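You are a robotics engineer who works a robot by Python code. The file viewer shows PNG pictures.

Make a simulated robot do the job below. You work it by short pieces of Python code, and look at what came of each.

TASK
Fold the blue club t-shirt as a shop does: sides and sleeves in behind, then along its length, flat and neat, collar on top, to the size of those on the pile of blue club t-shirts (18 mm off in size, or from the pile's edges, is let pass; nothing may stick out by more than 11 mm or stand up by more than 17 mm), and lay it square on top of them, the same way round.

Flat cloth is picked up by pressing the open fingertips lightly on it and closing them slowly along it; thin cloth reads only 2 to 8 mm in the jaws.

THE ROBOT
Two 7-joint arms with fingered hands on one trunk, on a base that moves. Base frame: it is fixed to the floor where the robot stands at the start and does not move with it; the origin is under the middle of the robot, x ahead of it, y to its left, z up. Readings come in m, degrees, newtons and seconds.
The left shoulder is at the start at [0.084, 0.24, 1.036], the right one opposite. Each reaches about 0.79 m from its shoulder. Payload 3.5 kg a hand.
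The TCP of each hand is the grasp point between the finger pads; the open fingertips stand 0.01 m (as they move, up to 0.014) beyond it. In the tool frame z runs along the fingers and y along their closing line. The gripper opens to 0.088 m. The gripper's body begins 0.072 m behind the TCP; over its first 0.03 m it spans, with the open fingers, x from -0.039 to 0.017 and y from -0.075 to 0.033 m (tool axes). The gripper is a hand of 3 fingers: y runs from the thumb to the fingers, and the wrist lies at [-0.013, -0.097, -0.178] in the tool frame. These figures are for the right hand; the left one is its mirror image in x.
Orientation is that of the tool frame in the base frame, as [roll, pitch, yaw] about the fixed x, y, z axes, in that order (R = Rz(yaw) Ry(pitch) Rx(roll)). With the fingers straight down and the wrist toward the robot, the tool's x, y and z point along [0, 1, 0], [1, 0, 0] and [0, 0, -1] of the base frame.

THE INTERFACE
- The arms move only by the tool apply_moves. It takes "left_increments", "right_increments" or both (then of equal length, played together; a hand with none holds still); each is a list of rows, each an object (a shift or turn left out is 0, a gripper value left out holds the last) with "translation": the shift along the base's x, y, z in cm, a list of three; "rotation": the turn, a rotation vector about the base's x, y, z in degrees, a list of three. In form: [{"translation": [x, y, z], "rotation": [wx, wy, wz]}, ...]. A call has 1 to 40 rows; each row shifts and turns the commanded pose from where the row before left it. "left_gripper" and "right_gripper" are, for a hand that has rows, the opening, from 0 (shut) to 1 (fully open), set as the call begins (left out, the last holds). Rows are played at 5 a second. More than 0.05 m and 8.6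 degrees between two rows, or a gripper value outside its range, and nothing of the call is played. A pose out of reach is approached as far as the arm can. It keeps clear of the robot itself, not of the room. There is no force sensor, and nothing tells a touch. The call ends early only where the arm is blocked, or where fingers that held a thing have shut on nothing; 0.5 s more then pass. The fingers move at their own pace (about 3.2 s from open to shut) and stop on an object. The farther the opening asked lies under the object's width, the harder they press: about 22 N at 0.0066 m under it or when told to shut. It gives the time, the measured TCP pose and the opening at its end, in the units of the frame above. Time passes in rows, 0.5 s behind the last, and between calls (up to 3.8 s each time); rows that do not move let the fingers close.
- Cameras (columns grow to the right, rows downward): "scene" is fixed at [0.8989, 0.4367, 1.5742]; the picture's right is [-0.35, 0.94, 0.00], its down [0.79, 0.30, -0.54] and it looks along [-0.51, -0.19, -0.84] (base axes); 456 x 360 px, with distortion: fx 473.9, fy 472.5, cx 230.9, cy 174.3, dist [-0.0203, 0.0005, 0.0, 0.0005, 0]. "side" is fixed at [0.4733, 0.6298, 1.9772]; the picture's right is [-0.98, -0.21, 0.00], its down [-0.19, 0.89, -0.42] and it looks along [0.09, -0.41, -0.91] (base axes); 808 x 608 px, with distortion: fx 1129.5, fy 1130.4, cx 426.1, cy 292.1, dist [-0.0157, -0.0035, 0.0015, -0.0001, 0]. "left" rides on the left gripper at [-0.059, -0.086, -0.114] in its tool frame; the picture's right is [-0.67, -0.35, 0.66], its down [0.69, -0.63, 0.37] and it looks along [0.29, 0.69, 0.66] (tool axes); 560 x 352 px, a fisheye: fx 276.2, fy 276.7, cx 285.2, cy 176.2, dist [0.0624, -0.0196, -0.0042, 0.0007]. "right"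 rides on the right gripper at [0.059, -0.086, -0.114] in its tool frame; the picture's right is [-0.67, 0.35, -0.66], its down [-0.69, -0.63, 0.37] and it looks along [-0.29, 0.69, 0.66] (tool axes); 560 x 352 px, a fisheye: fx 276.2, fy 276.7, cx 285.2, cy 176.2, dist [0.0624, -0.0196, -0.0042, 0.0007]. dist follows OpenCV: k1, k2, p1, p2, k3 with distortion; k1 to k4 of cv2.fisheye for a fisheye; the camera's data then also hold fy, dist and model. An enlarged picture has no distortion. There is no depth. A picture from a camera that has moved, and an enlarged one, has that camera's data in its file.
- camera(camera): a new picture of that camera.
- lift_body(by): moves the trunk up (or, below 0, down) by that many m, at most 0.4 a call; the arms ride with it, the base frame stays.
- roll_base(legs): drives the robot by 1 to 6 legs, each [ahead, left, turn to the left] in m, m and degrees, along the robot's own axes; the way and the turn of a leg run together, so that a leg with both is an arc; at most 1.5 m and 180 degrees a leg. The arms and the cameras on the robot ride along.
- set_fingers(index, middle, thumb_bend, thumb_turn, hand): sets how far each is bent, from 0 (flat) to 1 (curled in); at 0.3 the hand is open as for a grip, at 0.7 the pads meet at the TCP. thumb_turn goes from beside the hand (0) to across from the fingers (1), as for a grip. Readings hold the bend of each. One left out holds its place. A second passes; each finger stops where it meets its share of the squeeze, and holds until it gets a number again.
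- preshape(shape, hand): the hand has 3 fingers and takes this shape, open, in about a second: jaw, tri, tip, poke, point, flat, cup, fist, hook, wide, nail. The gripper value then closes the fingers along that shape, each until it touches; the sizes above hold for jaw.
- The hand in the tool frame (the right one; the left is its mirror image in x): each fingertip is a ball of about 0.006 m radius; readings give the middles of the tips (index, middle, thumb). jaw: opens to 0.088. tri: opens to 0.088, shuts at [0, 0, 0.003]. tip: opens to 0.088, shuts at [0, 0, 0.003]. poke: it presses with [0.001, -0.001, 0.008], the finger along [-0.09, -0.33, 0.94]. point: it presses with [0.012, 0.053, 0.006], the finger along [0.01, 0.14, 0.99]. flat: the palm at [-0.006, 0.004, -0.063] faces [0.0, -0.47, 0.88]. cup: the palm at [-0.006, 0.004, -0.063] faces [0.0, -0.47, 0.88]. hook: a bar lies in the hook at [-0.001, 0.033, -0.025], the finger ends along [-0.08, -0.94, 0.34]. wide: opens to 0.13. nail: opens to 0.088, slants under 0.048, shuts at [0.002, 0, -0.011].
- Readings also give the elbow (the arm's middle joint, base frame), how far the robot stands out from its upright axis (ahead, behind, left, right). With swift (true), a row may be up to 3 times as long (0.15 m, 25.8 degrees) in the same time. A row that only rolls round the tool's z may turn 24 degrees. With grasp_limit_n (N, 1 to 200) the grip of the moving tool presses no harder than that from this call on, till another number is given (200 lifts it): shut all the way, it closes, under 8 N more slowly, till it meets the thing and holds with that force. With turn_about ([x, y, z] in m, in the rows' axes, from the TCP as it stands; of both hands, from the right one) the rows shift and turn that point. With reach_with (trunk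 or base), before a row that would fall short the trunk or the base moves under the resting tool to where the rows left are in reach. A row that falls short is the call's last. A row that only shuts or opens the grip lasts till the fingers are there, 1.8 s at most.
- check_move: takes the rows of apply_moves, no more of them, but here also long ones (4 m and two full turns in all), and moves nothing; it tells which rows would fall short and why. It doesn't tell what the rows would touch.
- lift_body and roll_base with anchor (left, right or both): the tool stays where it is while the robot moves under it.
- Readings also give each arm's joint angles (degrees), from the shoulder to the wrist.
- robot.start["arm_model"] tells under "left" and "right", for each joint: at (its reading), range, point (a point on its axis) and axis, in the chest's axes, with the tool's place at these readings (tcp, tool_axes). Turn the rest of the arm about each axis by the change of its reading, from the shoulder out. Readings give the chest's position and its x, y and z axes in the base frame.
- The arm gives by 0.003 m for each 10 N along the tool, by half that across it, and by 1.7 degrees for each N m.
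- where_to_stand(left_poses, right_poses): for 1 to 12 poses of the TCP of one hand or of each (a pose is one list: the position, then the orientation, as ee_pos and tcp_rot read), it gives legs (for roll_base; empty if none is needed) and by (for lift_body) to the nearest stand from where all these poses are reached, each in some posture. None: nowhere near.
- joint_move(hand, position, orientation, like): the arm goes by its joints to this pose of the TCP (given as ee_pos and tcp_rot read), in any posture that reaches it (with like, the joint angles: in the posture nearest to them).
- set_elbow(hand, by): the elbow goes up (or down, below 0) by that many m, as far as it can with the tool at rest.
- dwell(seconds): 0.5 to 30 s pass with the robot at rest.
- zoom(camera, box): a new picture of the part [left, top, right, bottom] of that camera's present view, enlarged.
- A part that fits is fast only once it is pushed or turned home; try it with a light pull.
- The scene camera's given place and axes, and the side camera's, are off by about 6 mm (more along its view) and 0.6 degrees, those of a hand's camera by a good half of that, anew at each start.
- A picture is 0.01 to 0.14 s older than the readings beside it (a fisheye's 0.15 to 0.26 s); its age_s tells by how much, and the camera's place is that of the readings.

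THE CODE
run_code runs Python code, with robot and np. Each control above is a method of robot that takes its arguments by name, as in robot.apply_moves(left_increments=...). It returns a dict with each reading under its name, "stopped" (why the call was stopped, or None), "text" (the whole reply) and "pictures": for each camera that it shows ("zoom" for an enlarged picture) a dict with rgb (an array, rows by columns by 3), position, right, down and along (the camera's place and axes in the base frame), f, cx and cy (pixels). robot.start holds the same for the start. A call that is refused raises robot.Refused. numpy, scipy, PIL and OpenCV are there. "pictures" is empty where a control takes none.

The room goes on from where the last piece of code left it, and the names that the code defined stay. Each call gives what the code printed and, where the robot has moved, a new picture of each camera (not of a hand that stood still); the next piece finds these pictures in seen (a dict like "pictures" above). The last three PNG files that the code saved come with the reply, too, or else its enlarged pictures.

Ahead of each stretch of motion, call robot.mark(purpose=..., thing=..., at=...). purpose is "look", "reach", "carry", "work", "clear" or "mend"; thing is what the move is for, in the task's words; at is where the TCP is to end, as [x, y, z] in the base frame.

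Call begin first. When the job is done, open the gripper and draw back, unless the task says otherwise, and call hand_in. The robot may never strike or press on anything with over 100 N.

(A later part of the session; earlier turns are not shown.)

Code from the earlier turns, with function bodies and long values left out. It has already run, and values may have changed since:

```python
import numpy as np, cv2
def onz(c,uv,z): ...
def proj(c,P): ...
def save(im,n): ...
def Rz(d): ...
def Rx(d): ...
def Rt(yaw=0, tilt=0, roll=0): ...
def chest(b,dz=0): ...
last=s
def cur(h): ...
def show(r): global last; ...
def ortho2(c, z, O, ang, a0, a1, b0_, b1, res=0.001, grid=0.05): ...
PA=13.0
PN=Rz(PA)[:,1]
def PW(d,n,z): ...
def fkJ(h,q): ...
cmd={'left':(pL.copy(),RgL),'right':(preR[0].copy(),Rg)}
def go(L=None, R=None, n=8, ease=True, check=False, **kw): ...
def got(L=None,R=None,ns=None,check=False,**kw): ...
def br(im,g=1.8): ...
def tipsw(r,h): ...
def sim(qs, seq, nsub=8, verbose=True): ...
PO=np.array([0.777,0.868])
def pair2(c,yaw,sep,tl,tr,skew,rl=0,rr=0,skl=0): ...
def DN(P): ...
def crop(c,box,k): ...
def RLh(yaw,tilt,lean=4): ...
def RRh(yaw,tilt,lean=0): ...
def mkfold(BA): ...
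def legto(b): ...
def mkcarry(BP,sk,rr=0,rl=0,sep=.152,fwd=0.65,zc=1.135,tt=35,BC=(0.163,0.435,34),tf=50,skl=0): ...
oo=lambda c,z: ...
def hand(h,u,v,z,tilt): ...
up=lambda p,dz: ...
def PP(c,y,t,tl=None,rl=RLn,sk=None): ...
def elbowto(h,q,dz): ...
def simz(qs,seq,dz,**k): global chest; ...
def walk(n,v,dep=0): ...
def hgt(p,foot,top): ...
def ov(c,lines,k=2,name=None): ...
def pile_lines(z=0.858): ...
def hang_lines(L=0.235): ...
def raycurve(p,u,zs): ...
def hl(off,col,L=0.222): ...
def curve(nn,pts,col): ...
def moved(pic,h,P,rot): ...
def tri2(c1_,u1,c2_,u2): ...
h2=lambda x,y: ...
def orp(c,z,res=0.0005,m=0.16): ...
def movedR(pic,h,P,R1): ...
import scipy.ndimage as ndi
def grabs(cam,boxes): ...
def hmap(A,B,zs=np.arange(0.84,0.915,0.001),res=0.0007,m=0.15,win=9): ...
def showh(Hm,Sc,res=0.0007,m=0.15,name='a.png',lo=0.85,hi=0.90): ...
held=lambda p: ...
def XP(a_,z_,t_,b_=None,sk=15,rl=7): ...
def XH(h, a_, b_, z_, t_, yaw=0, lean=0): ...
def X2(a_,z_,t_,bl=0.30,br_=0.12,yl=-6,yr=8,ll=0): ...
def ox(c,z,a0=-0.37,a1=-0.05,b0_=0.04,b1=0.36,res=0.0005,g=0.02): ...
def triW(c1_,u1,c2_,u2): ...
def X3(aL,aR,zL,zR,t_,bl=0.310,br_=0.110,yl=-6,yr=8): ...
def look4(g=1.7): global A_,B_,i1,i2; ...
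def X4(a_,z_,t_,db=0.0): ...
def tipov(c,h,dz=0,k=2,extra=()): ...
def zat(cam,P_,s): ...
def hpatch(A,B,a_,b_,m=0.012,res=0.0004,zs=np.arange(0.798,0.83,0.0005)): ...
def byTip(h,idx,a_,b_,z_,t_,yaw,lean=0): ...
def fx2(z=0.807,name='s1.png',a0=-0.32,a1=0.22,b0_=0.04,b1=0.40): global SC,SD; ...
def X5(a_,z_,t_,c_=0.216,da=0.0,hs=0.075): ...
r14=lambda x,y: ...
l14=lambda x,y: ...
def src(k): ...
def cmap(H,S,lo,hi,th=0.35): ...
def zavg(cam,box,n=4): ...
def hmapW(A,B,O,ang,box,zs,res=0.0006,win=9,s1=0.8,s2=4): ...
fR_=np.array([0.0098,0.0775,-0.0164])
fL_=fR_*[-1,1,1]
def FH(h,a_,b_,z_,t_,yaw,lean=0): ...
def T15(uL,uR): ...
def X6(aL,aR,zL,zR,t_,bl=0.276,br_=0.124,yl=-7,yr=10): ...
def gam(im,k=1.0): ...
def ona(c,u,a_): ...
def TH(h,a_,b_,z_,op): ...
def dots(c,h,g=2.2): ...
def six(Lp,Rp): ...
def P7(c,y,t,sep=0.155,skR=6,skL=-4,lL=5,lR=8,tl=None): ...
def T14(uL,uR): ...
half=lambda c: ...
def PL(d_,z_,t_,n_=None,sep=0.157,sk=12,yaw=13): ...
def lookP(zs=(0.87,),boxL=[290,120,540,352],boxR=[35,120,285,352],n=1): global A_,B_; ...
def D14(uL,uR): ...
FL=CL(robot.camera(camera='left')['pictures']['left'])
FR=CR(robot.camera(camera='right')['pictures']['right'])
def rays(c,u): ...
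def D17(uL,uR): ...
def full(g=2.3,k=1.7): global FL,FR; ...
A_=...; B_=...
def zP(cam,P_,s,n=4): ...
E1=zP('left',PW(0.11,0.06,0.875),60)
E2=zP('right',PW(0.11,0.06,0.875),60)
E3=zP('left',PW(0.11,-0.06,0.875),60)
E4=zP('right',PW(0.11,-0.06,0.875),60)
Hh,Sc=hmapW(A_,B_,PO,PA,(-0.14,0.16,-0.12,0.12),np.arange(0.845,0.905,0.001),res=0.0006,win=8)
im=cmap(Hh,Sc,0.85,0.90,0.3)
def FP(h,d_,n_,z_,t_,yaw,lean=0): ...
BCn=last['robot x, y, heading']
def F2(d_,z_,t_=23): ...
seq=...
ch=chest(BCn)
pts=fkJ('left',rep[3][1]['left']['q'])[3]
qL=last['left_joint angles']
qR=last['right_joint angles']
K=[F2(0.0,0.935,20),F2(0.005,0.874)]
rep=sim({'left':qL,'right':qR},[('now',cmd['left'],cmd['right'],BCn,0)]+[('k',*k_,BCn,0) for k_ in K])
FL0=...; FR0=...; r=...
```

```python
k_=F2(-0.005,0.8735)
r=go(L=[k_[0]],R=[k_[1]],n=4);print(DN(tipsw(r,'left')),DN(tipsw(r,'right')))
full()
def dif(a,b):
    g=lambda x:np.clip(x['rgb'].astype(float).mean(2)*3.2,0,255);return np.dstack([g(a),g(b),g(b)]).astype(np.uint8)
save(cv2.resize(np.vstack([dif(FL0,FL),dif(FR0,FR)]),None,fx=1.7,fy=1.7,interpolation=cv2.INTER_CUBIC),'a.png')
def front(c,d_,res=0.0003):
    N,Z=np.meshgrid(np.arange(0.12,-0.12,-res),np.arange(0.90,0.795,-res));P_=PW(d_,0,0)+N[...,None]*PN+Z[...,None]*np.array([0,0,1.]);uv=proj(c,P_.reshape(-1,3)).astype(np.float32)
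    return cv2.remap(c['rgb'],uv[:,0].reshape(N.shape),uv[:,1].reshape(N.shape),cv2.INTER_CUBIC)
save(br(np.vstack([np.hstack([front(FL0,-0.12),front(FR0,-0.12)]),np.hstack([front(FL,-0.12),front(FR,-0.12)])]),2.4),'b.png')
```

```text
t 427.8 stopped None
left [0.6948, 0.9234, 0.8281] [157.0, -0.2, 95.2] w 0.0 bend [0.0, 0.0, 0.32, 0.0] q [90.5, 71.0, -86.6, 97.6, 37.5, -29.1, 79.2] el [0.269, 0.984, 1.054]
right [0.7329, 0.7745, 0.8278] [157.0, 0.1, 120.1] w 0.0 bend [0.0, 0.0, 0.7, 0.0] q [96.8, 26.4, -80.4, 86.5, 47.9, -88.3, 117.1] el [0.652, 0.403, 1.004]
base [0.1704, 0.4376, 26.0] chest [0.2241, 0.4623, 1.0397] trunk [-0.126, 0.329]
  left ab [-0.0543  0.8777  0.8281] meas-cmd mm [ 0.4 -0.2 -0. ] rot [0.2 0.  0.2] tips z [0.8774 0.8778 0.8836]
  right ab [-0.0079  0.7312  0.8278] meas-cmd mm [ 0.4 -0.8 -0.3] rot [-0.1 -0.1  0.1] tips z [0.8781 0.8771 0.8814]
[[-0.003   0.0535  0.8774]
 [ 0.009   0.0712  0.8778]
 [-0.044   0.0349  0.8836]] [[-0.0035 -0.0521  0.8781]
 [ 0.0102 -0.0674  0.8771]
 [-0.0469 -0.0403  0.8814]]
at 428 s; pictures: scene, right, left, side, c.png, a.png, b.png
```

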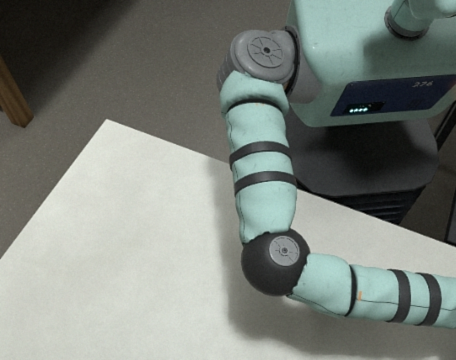

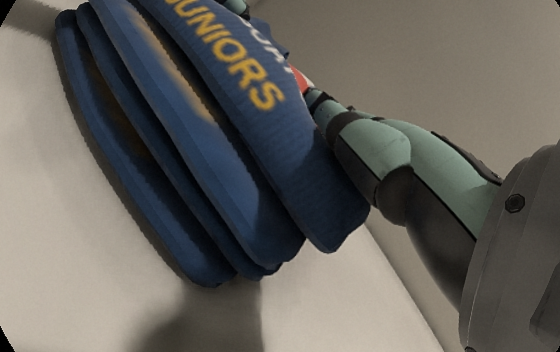

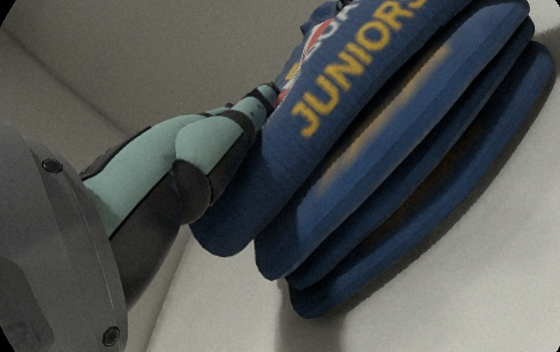

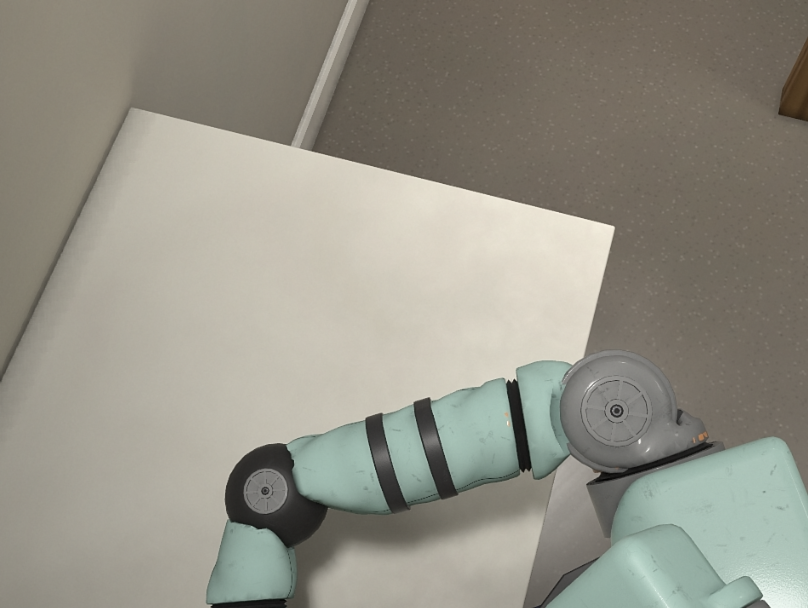

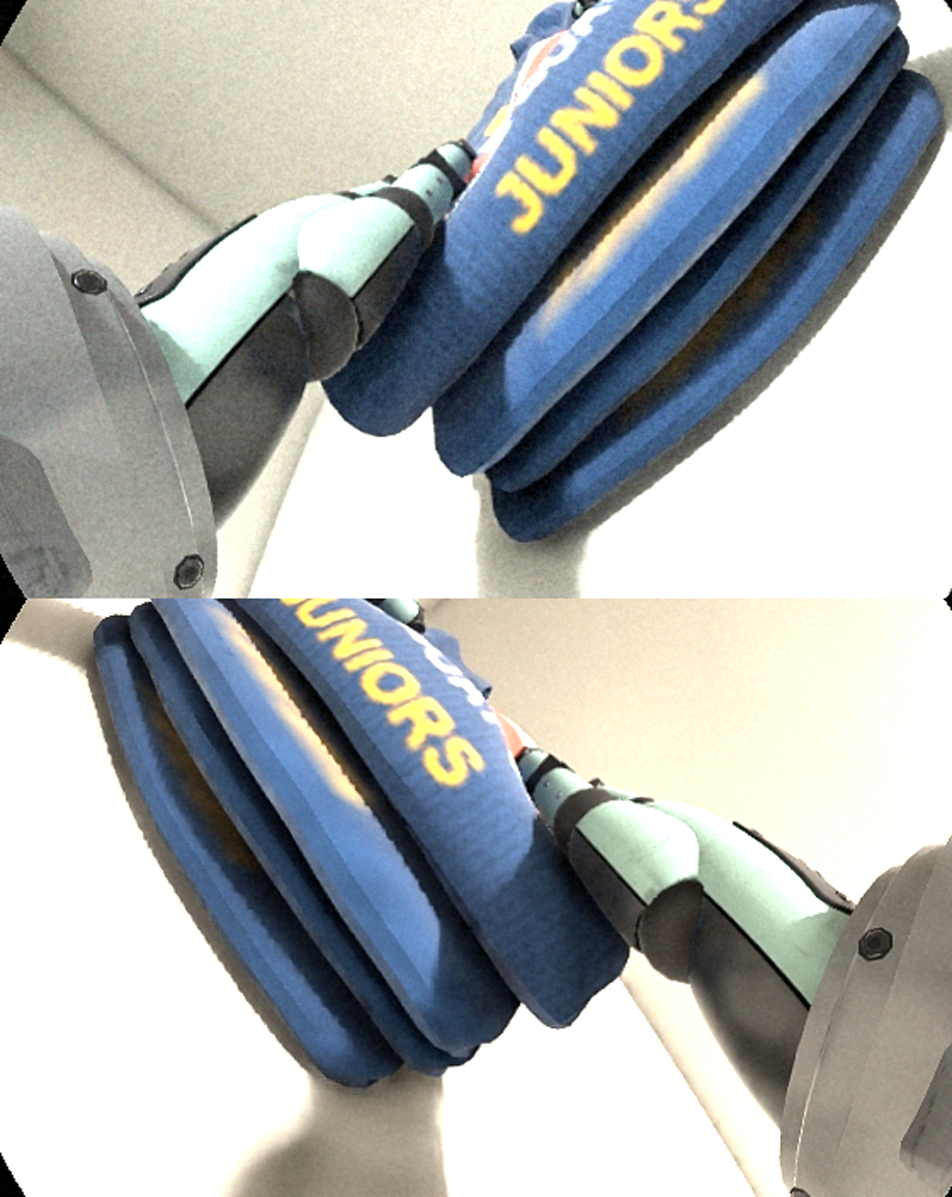

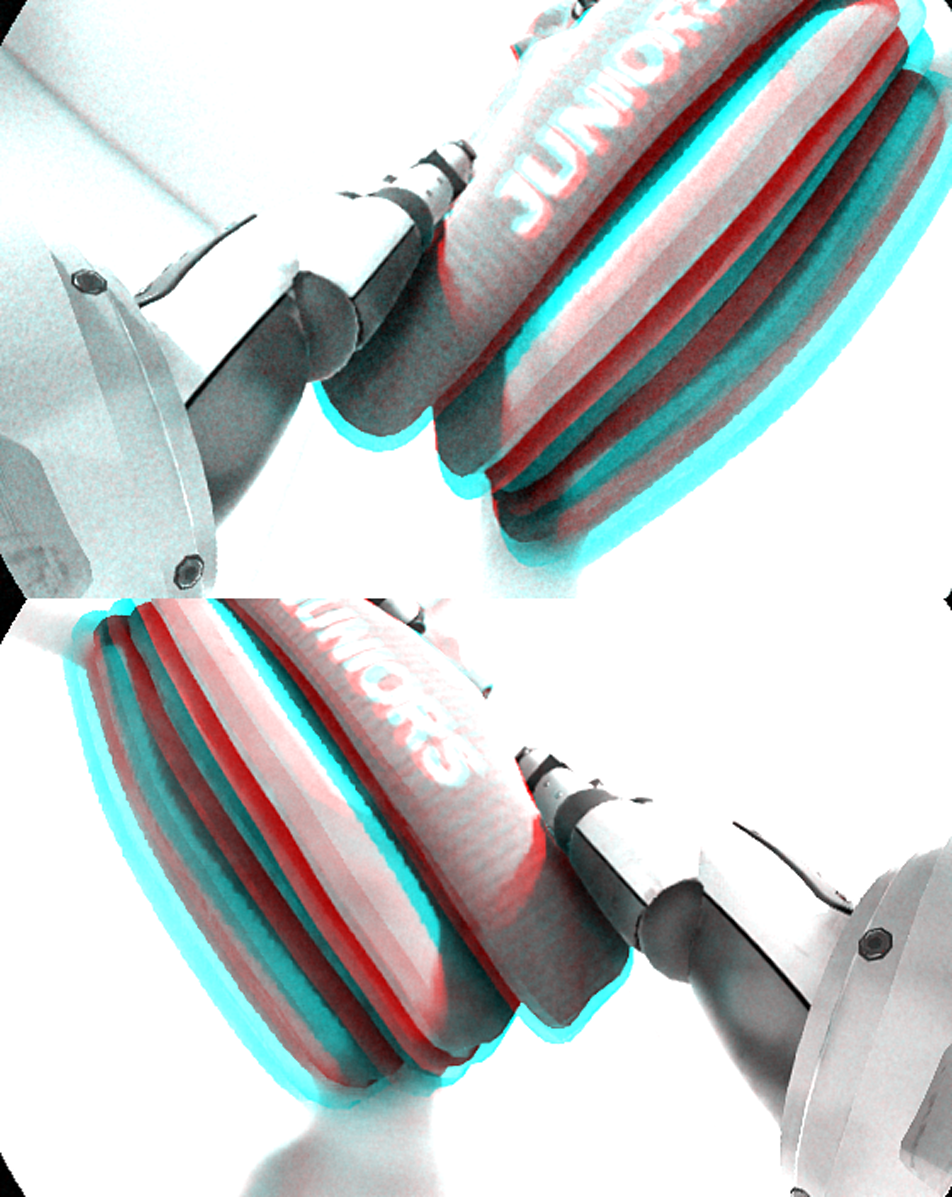

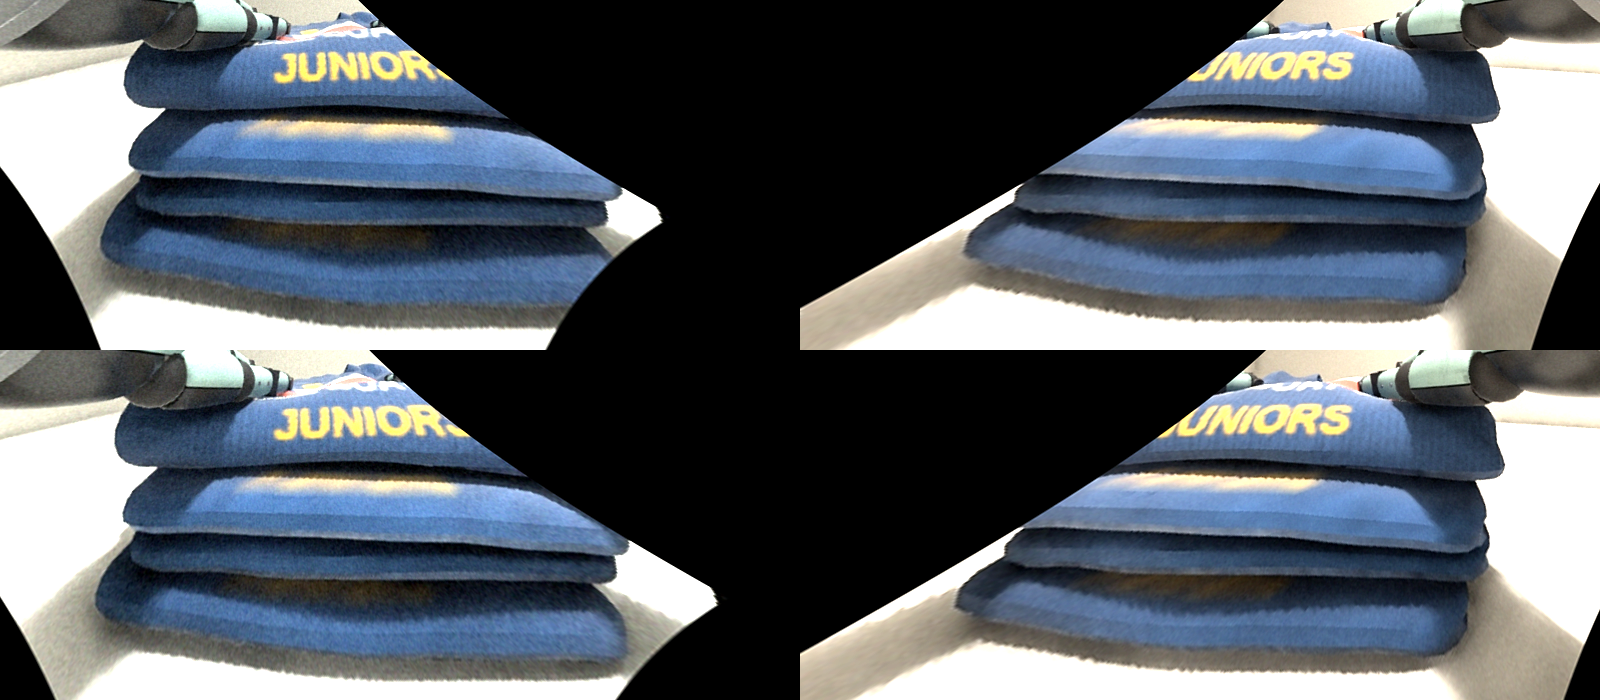

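```python
def Dp(cl,cr,uL,uR): return tri2(cl,[uL[0]/1.7-0.2,uL[1]/1.7-0.2],cr,[uR[0]/1.7-0.2,(uR[1]-598.4)/1.7-0.2])
print('O',Dp(FL0,FR0,(642,72),(385,688)),Dp(FL,FR,(634,68),(392,693)))
print('smear R',Dp(FL0,FR0,(790,75),(345,810)),Dp(FL,FR,(762,78),(360,805)))
print('smear L',Dp(FL0,FR0,(553,345),(200,612)),Dp(FL,FR,(540,332),(218,612)))
print('pile bottom corner R',Dp(FL0,FR0,(950,85),(350,1105)),Dp(FL,FR,(935,95),(370,1083)))
print('pile bottom corner L',Dp(FL0,FR0,(535,566),(78,630)),Dp(FL,FR,(522,541),(97,628)))
print(DN(FL0['position']),DN(FL['position']),DN(FR0['position']),DN(FR['position']))
def top(c,z_): return br(ortho2(c,z_,PO,PA,-0.15,-0.07,-0.12,0.12,0.0003,0.01),2.4)
save(np.vstack([np.hstack([top(FL0,0.845),top(FR0,0.845)]),np.hstack([top(FL,0.845),top(FR,0.845)]),np.hstack([top(FL0,0.805),top(FR0,0.805)]),np.hstack([top(FL,0.805),top(FR,0.805)])]),'b.png')
```

```text
O (array([-0.0858, -0.0082,  0.8716]), np.float64(2.2)) (array([-0.0917, -0.0092,  0.8718]), np.float64(1.6))
smear R (array([-0.102 , -0.0292,  0.8512]), np.float64(2.7)) (array([-0.1031, -0.0283,  0.8511]), np.float64(2.6))
smear L (array([-0.0948,  0.0517,  0.8477]), np.float64(2.2)) (array([-0.0978,  0.052 ,  0.849 ]), np.float64(3.2))
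pile bottom corner R (array([-0.1073, -0.0821,  0.8063]), np.float64(1.7)) (array([-0.107 , -0.0827,  0.8032]), np.float64(4.2))
pile bottom corner L (array([-0.1019,  0.1024,  0.8064]), np.float64(2.8)) (array([-0.1036,  0.1019,  0.8088]), np.float64(2.5))
[[-0.1867  0.0371  0.8983]] [[-0.1962  0.0369  0.8977]] [[-0.1896 -0.0621  0.896 ]] [[-0.1991 -0.0624  0.8961]]
at 428 s; pictures: b.png
```

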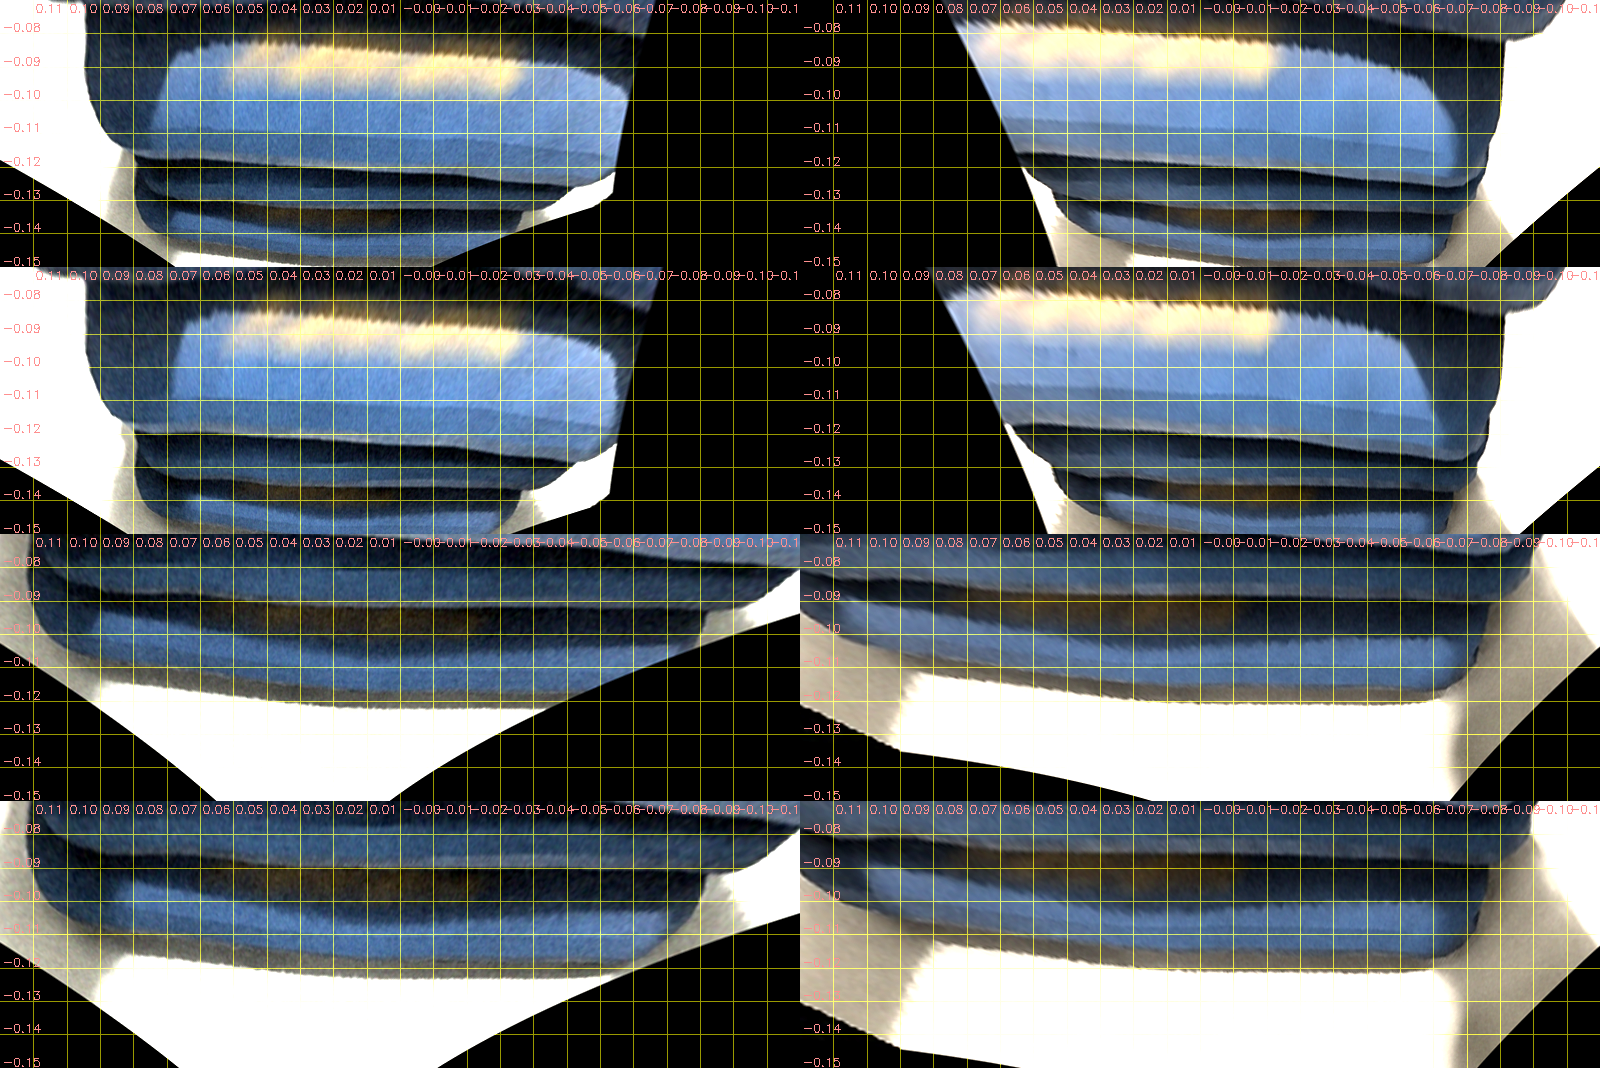

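```python
FL1,FR1=FL,FR
k_=F2(-0.018,0.8725)
r=go(L=[k_[0]],R=[k_[1]],n=4);print(DN(tipsw(r,'left')),DN(tipsw(r,'right')))
full()
save(cv2.resize(np.vstack([dif(FL1,FL),dif(FR1,FR)]),None,fx=1.7,fy=1.7,interpolation=cv2.INTER_CUBIC),'a.png')
```

```text
t 429.2 stopped None
left [0.6814, 0.9203, 0.8268] [157.0, -0.2, 95.1] w 0.0 bend [0.0, 0.0, 0.32, 0.0] q [89.8, 72.9, -86.7, 100.9, 34.9, -30.1, 82.2] el [0.259, 0.987, 1.056]
right [0.7191, 0.7719, 0.827] [156.9, 0.1, 120.2] w 0.0 bend [0.0, 0.0, 0.7, 0.0] q [96.2, 26.2, -80.1, 89.0, 48.3, -91.5, 119.2] el [0.652, 0.403, 1.001]
base [0.1704, 0.4376, 26.0] chest [0.2236, 0.4622, 1.0402] trunk [-0.126, 0.329]
  left ab [-0.0675  0.8739  0.8268] meas-cmd mm [-0.4 -0.4 -0.3] rot [0.2 0.  0.1] tips z [0.8761 0.8765 0.8823]
  right ab [-0.0216  0.7278  0.827 ] meas-cmd mm [-0.7 -0.4 -0.1] rot [-0.  -0.1  0.2] tips z [0.8774 0.8765 0.8806]
[[-0.0168  0.0533  0.8761]
 [-0.0047  0.071   0.8765]
 [-0.0578  0.0349  0.8823]] [[-0.0176 -0.0515  0.8774]
 [-0.0039 -0.0667  0.8765]
 [-0.0611 -0.0398  0.8806]]
at 430 s; pictures: scene, right, left, side, c.png, a.png
```

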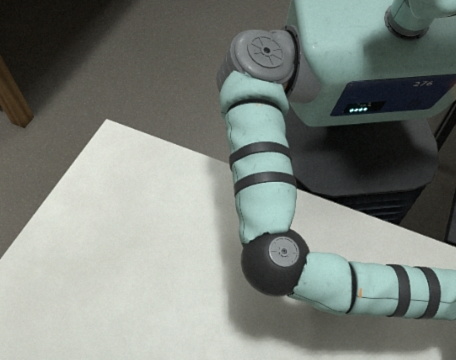

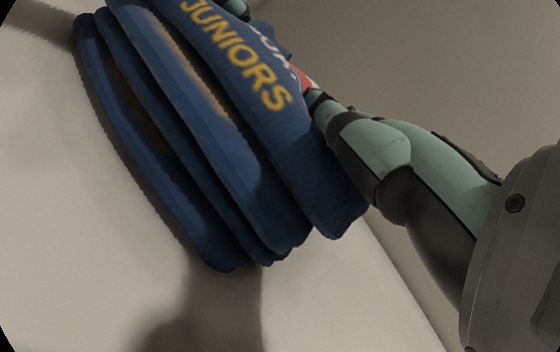

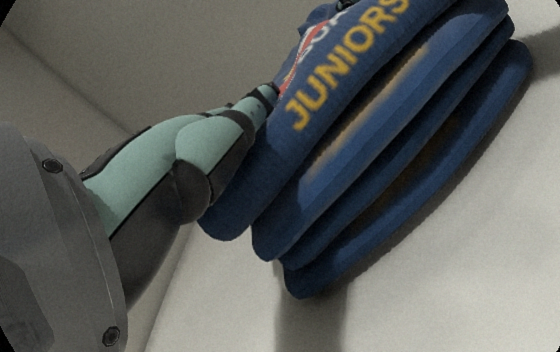

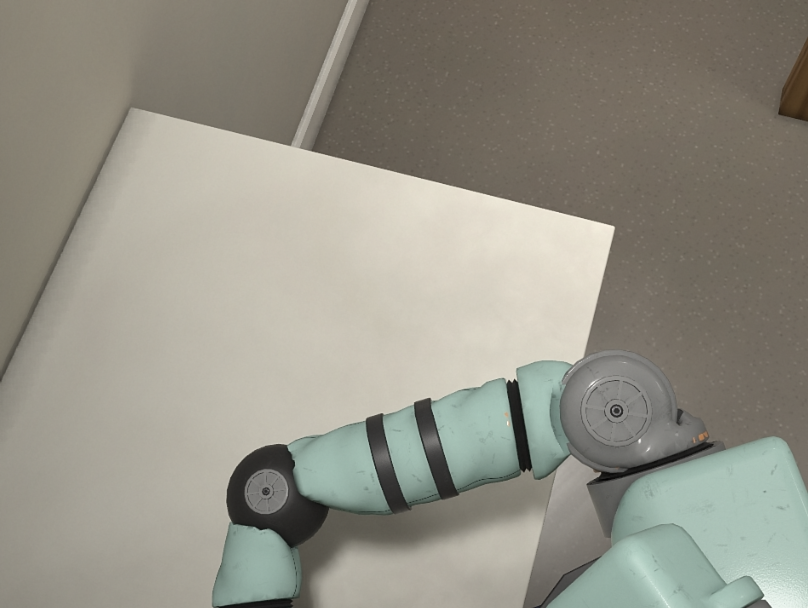

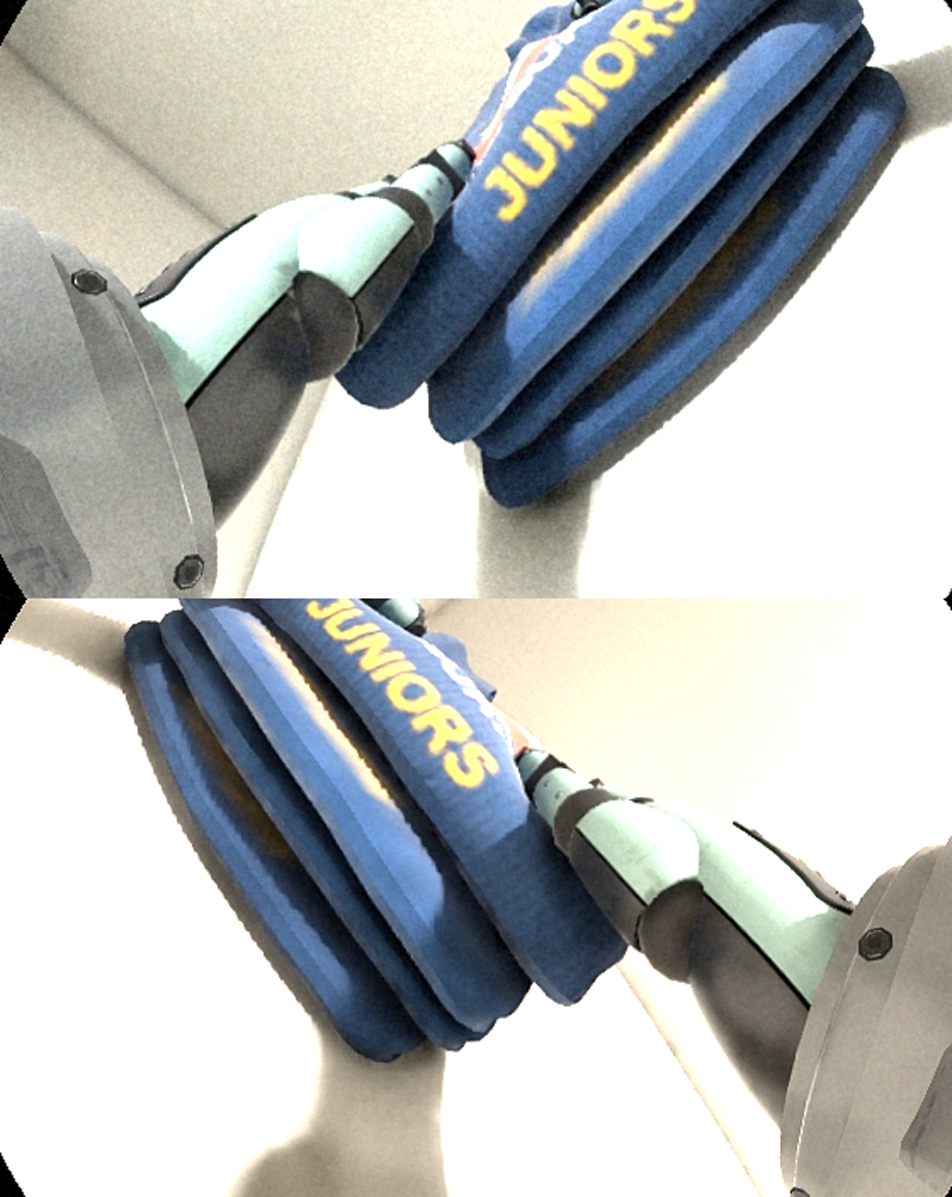

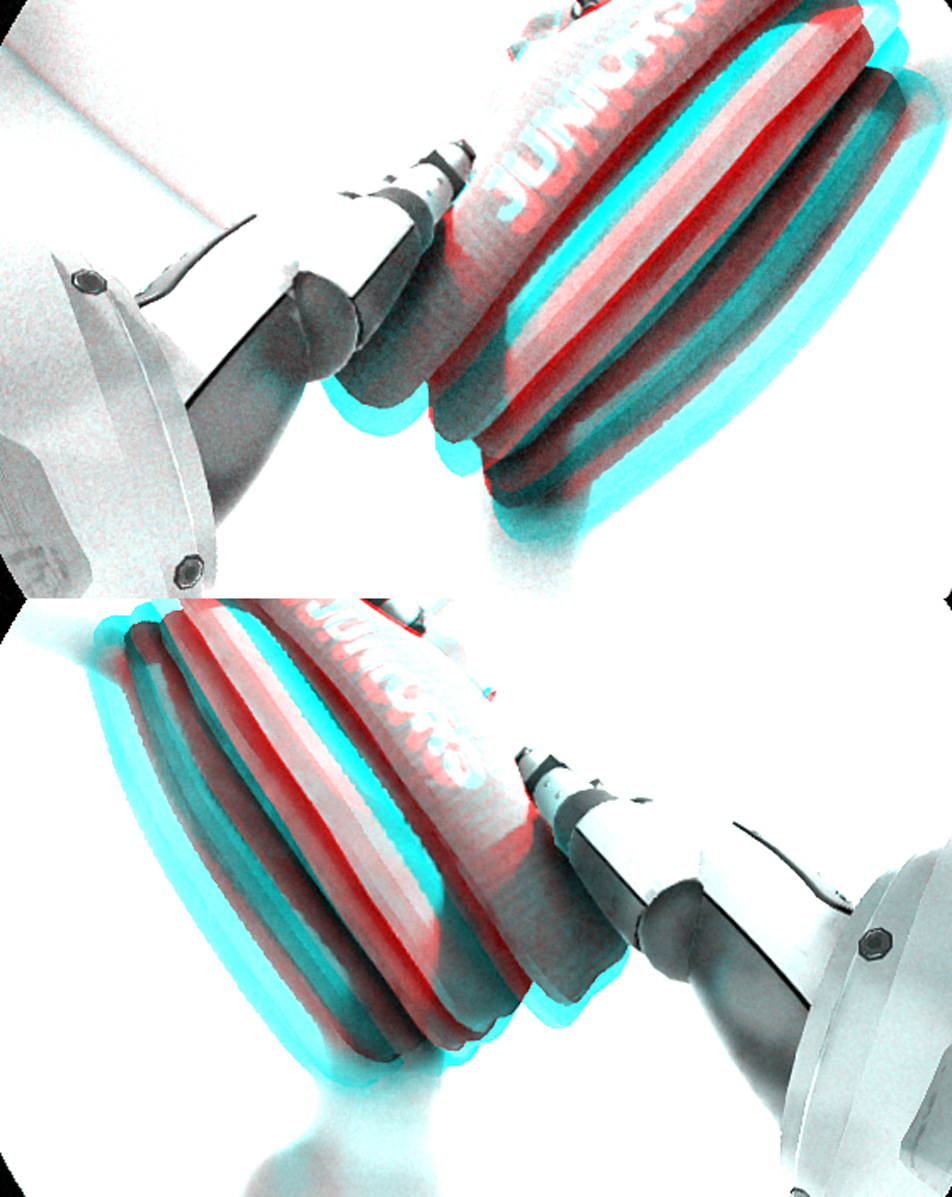

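```python
print('O',Dp(FL0,FR0,(642,72),(385,688)),Dp(FL1,FR1,(634,68),(392,693)),Dp(FL,FR,(615,63),(404,690)))
def fr(c,d_,g=2.4,res=0.00025,n0=0.06,n1=-0.06):
    N,Z=np.meshgrid(np.arange(n0,n1,-res),np.arange(0.895,0.845,-res));P_=PW(d_,0,0)+N[...,None]*PN+Z[...,None]*np.array([0,0,1.]);uv=proj(c,P_.reshape(-1,3)).astype(np.float32)
    return br(cv2.remap(c['rgb'],uv[:,0].reshape(N.shape),uv[:,1].reshape(N.shape),cv2.INTER_CUBIC),g)
def bestd(cl,cr):
    out=[]
    for d_ in np.arange(-0.125,-0.075,0.0005):
        a=fr(cl,d_,1,0.0004,0.03,-0.02).astype(float);b=fr(cr,d_,1,0.0004,0.03,-0.02).astype(float)
        ya=np.clip(a[...,0]-a[...,2],0,None)[:85];yb=np.clip(b[...,0]-b[...,2],0,None)[:85]
        ya=ndi.gaussian_filter1d(ya.sum(0),1);yb=ndi.gaussian_filter1d(yb.sum(0),1);out.append((np.corrcoef(ya,yb)[0,1],d_))
    s_,d_=max(out);a=fr(cl,d_,1,0.0004,0.03,-0.02).astype(float);ya=np.clip(a[...,0]-a[...,2],0,None)[:85].sum(1);return round(d_,4),round(s_,2),round(0.895-0.0004*(ya@np.arange(85))/ya.sum(),4)
print(bestd(FL0,FR0),bestd(FL1,FR1),bestd(FL,FR))
print('R fold corner',DN(onz(FR0,np.array([[557/1.7,(1042-598.4)/1.7]]),0.852)),DN(onz(FR1,np.array([[560/1.7,(1027-598.4)/1.7]]),0.852)),DN(onz(FR,np.array([[570/1.7,(1004-598.4)/1.7]]),0.852)))
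print('L fold corner',DN(onz(FL0,np.array([[380/1.7,451/1.7]]),0.856)),DN(onz(FL1,np.array([[380/1.7,435/1.7]]),0.856)),DN(onz(FL,np.array([[380/1.7,408/1.7]]),0.856)))
```

```text
O (array([-0.0858, -0.0082,  0.8716]), np.float64(2.2)) (array([-0.0917, -0.0092,  0.8718]), np.float64(1.6)) (array([-0.1008, -0.0085,  0.8734]), np.float64(0.5))
(np.float64(-0.083), np.float64(0.24), np.float64(0.8729)) (np.float64(-0.091), np.float64(0.2), np.float64(0.8739)) (np.float64(-0.0975), np.float64(0.29), np.float64(0.8753))
R fold corner [[-0.089 -0.101  0.852]] [[-0.0907 -0.1012  0.852 ]] [[-0.0896 -0.1019  0.852 ]]
L fold corner [[-0.0842  0.1051  0.856 ]] [[-0.0874  0.1045  0.856 ]] [[-0.0879  0.104   0.856 ]]
at 430 s; pictures: none, as the robot has not moved
```

```python
FL2,FR2=FL,FR
robot.mark(purpose='mend',thing='top half of the blue club t-shirt, forward over its hem',at=F2(0.035,0.872,20)[1][0].tolist())
k1=F2(-0.008,0.8715,21);k2=F2(0.024,0.871,20)
r=got(L=[k1[0],k2[0]],R=[k1[1],k2[1]],ns=[3,7]);print(DN(tipsw(r,'left')),DN(tipsw(r,'right')))
full()
```

```text
t 433.9 stopped None
left [0.7207, 0.9297, 0.8294] [159.6, -0.1, 95.0] w 0.0 bend [0.0, 0.0, 0.32, 0.0] q [98.1, 66.3, -94.6, 89.3, 47.7, -24.9, 71.9] el [0.299, 0.971, 1.069]
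right [0.7589, 0.7799, 0.8289] [160.1, 0.0, 120.1] w 0.0 bend [0.0, 0.0, 0.7, 0.0] q [98.3, 26.2, -79.8, 79.6, 51.0, -81.3, 109.6] el [0.652, 0.407, 1.011]
base [0.1704, 0.4376, 26.0] chest [0.2247, 0.4625, 1.039] trunk [-0.126, 0.329]
  left ab [-0.0288  0.8855  0.8294] meas-cmd mm [ 0.3 -0.2  0.3] rot [ 0.1 -0.4 -0. ] tips z [0.8757 0.8756 0.8836]
  right ab [0.0177 0.738  0.8289] meas-cmd mm [ 0.1 -0.7 -0.2] rot [-0.1  0.1  0.1] tips z [0.8756 0.8741 0.8809]
[[ 0.0257  0.0533  0.8757]
 [ 0.0379  0.071   0.8756]
 [-0.015   0.0349  0.8836]] [[ 0.0256 -0.052   0.8756]
 [ 0.0392 -0.0673  0.8741]
 [-0.0176 -0.0402  0.8809]]
at 434 s; pictures: scene, right, left, side, c.png
```

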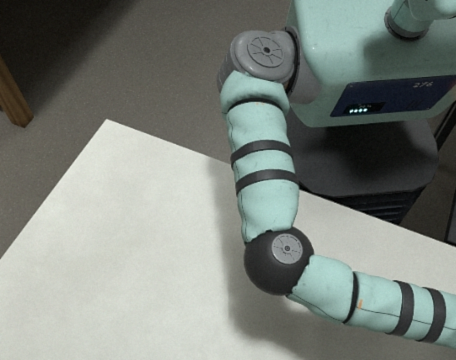

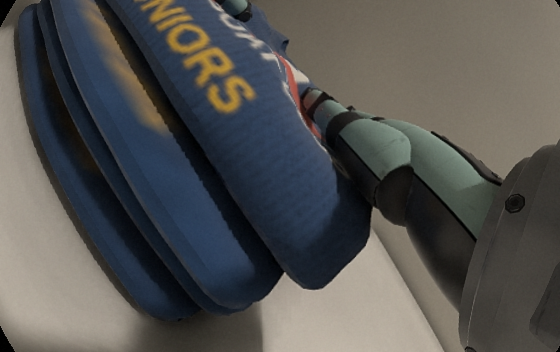

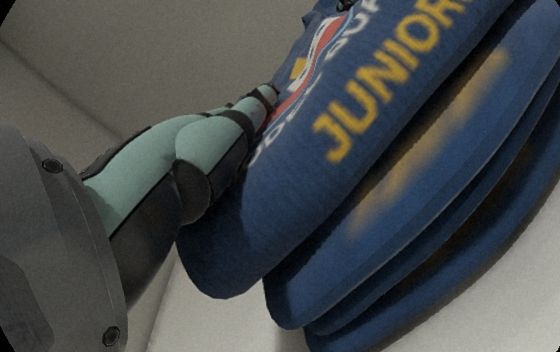

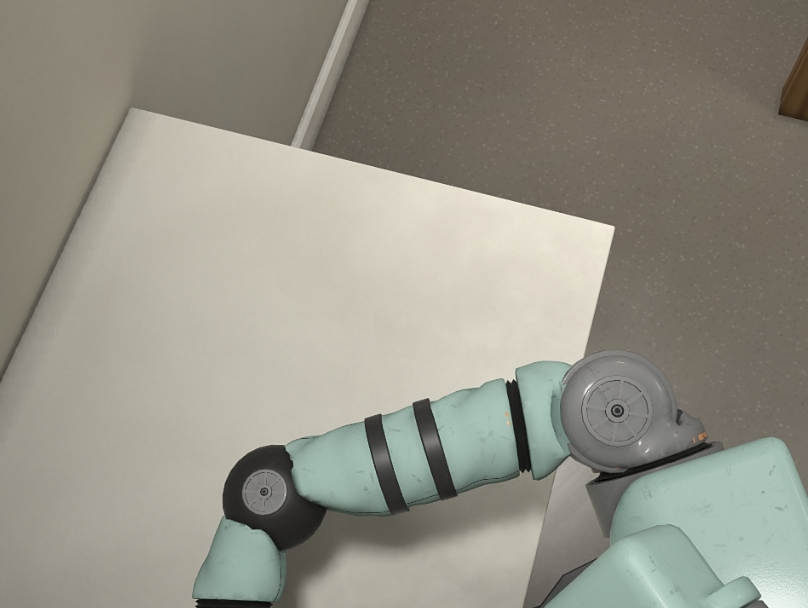

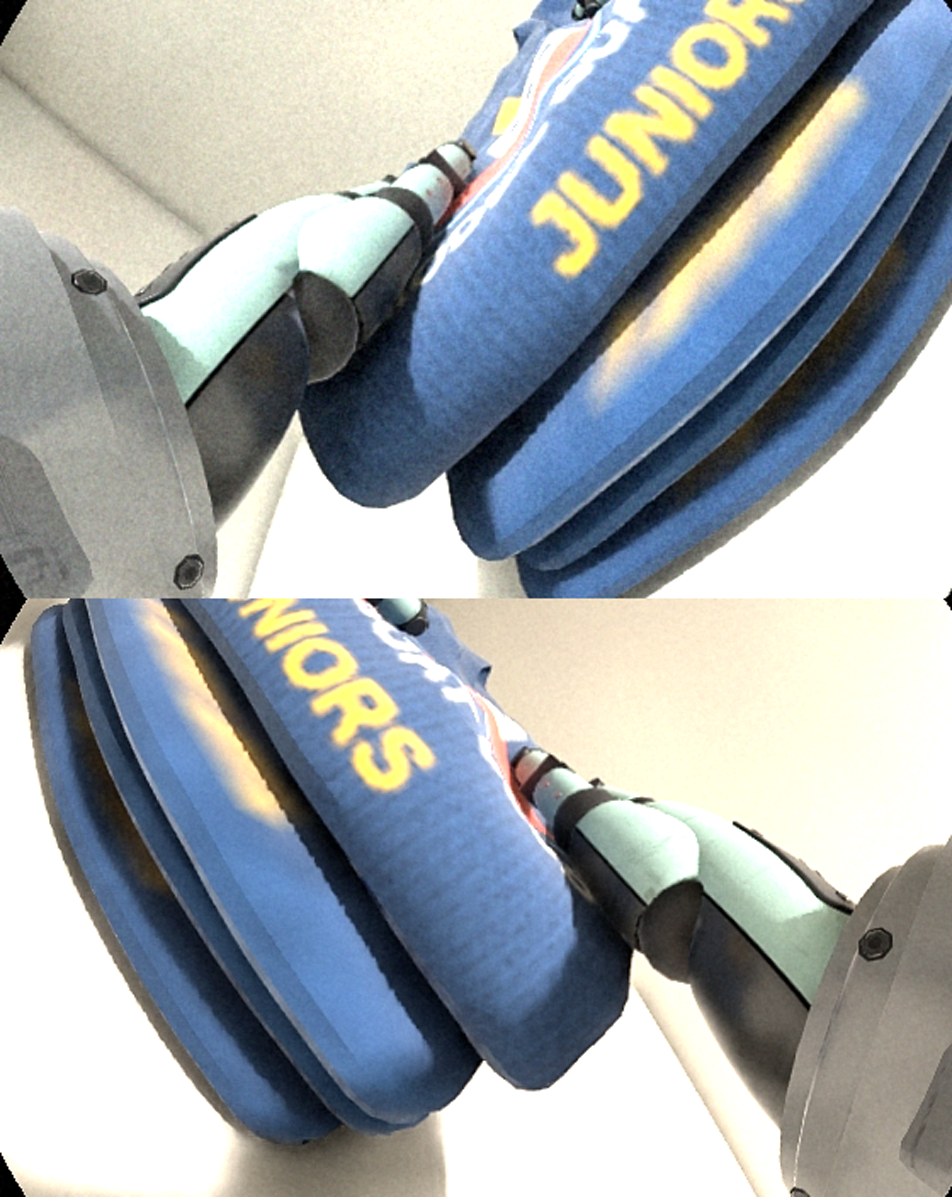

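```python
print('O',Dp(FL,FR,(704,58),(320,664)))
print('R fold corner',DN(onz(FR,np.array([[535/1.7,(1090-598.4)/1.7]]),0.852)),'L',DN(onz(FL,np.array([[378/1.7,507/1.7]]),0.856)))
print('A of BOAT',Dp(FL,FR,(600,48),(425,664)))
Z1=zavg('left',[270,0,400,130],3);Z2=zavg('right',[200,0,330,130],3)
save(cv2.resize(br(np.hstack([Z1['rgb'],Z2['rgb']]),1.2),None,fx=1.4,fy=1.4,interpolation=cv2.INTER_CUBIC),'a.png')
```

```text
O (array([-0.0923, -0.0079,  0.8744]), np.float64(1.4))
R fold corner [[-0.0868 -0.1026  0.852 ]] L [[-0.082   0.1091  0.856 ]]
A of BOAT (array([-0.0585, -0.008 ,  0.8828]), np.float64(3.1))
at 434 s; pictures: a.png
```

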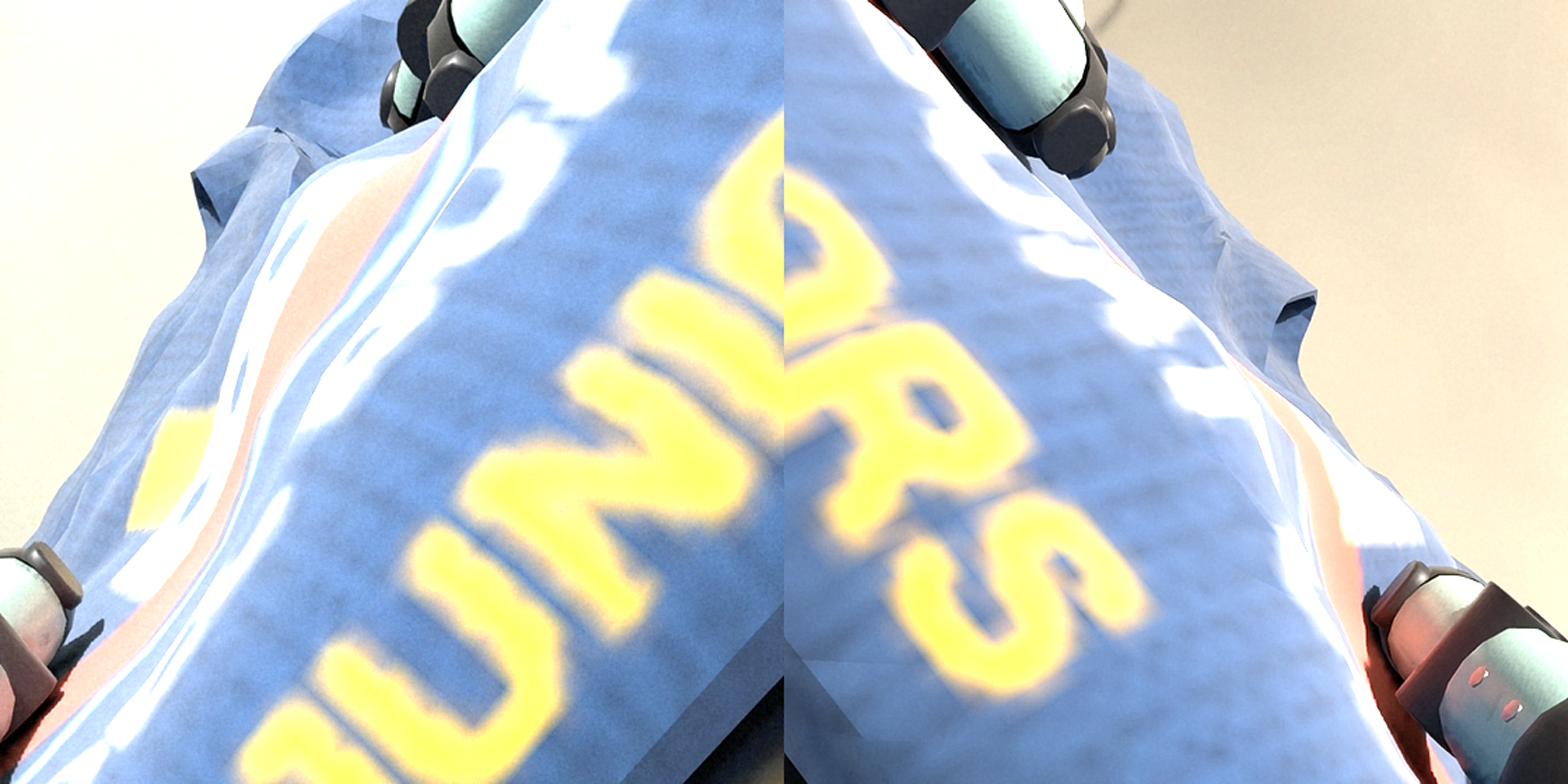

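```python
qL=last['left_joint angles'];qR=last['right_joint angles']
def PF(dL,dR,z_,t_,sep=0.146,n_=0.002,sk=14):
    L_,_=P7(PW(dL,n_,z_),13,t_,sep,skR=sk*0.6,skL=-3,lL=4,lR=8);_,R_=P7(PW(dR,n_,z_),13,t_,sep,skR=sk*0.6,skL=-3,lL=4,lR=8);return L_,R_
up=F2(0.02,0.915,20);ovr=PF(-0.105,-0.11,0.935,24)
seq=[('now',cmd['left'],cmd['right'],BCn,0),('up',*up,BCn,0),('over',*ovr,BCn,0),('dn',*PF(-0.102,-0.108,0.866,36),BCn,0),('cl',*PF(-0.085,-0.09,0.868,40),BCn,0),('pull',*PF(-0.128,-0.132,0.885,42),BCn,0),('out',*PF(-0.16,-0.165,0.885,38),BCn,0)]
rep=sim({'left':qL,'right':qR},seq)
ch=chest(BCn)
for j in (5,6):
    pts=fkJ('left',rep[j][1]['left']['q'])[3];print(np.round((ch[1]@pts.T).T+ch[0],3)[3:].tolist())
if all(c_>0.008 and i[h]['e']<3 and i[h]['m']>8 for _,i,c_,_ in rep[:3] for h in i):
    robot.mark(purpose='reach',thing='fold of the blue club t-shirt on the pile',at=PW(-0.10,0,0.868).tolist())
    r=got(L=[up[0],ovr[0]],R=[up[1],ovr[1]],ns=[4,7])
    r=robot.preshape(shape='jaw',hand='left');r=robot.preshape(shape='jaw',hand='right');show(r)
```

```text
now       gap 40 l [98, 65, -95, 88, 48, -25, 72] e0 m52 el[0.3, 0.97, 1.07] zmin1.07 | r [98, 26, -80, 79, 50, -80, 109] e0 m49 el[0.65, 0.41, 1.01] zmin1.01
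up        gap 40 l [105, 68, -99, 91, 57, -26, 67] e0 m48 el[0.3, 0.97, 1.1] zmin1.07 | r [101, 28, -78, 82, 56, -85, 108] e0 m50 el[0.66, 0.41, 1.03] zmin1.01
over      gap 20 l [107, 82, -93, 110, 53, -36, 80] e0 m34 el[0.23, 0.99, 1.12] zmin1.10 | r [106, 27, -74, 95, 66, -110, 130] e0 m42 el[0.65, 0.42, 1.06] zmin1.04
dn        gap 20 l [80, 78, -77, 112, 9, -38, 108] e0 m32 el[0.22, 1.0, 1.04] zmin1.04 | r [99, 23, -85, 95, 48, -112, 140] e0 m32 el[0.64, 0.43, 1.01] zmin1.01
cl        gap 20 l [77, 75, -74, 108, 1, -37, 111] e0 m33 el[0.23, 1.0, 1.03] zmin1.03 | r [100, 23, -87, 93, 43, -109, 140] e0 m32 el[0.64, 0.43, 1.01] zmin1.01
pull      gap 19 l [73, 82, -71, 119, -1, -42, 116] e0 m25 el[0.19, 1.01, 1.04] zmin1.03 | r [98, 21, -83, 100, 47, -123, 145] e0 m27 el[0.64, 0.43, 1.0] zmin1.00
out       gap 19 l [74, 88, -73, 125, 5, -43, 113] e0 m19 el[0.17, 1.01, 1.06] zmin1.04 | r [96, 19, -79, 104, 54, -132, 147] e0 m25 el[0.63, 0.44, 0.99] zmin0.99
[[0.192, 1.006, 1.039], [0.282, 0.989, 1.009], [0.444, 0.899, 0.952], [0.498, 0.907, 0.942]]
[[0.171, 1.006, 1.059], [0.259, 0.987, 1.027], [0.418, 0.893, 0.965], [0.471, 0.9, 0.951]]
t 436.5 stopped None
left [0.6577, 0.9177, 0.935] [155.9, 2.2, 98.4] w 0.0 bend [0.0, 0.0, 0.32, 0.0] q [108.8, 82.9, -94.3, 110.5, 53.9, -35.3, 79.2] el [0.223, 0.984, 1.125]
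right [0.6857, 0.7733, 0.9345] [156.1, -4.0, 114.0] w 0.0 bend [0.0, 0.0, 0.7, 0.0] q [107.0, 26.8, -74.1, 95.1, 67.0, -110.1, 131.2] el [0.648, 0.418, 1.062]
base [0.1704, 0.4376, 26.0] chest [0.2235, 0.4624, 1.0393] trunk [-0.126, 0.329]
  left ab [-0.091  0.87   0.935] meas-cmd mm [-0.1  0.2  0. ] rot [ 0.2 -0.1 -0.2] tips z [0.986  0.9858 0.9924]
  right ab [-0.055   0.7274  0.9345] meas-cmd mm [-0.1 -0.8 -0.5] rot [ 0.1 -0.1  0.1] tips z [0.9865 0.9843 0.9908]
t 438.4 stopped None
left [0.6577, 0.9172, 0.9346] [156.0, 2.2, 98.4] w 0.0827 bend [0.3, 0.3, 0.34, 0.97] q [108.8, 83.0, -94.3, 110.6, 53.9, -35.4, 79.2] el [0.223, 0.984, 1.125]
right [0.6861, 0.7737, 0.9344] [156.1, -3.9, 113.9] w 0.084 bend [0.29, 0.29, 0.33, 0.88] q [107.0, 26.7, -74.1, 94.9, 67.0, -110.0, 131.1] el [0.648, 0.418, 1.062]
base [0.1704, 0.4376, 26.0] chest [0.224, 0.4625, 1.0393] trunk [-0.126, 0.329]
at 438 s; pictures: scene, right, left, side
```

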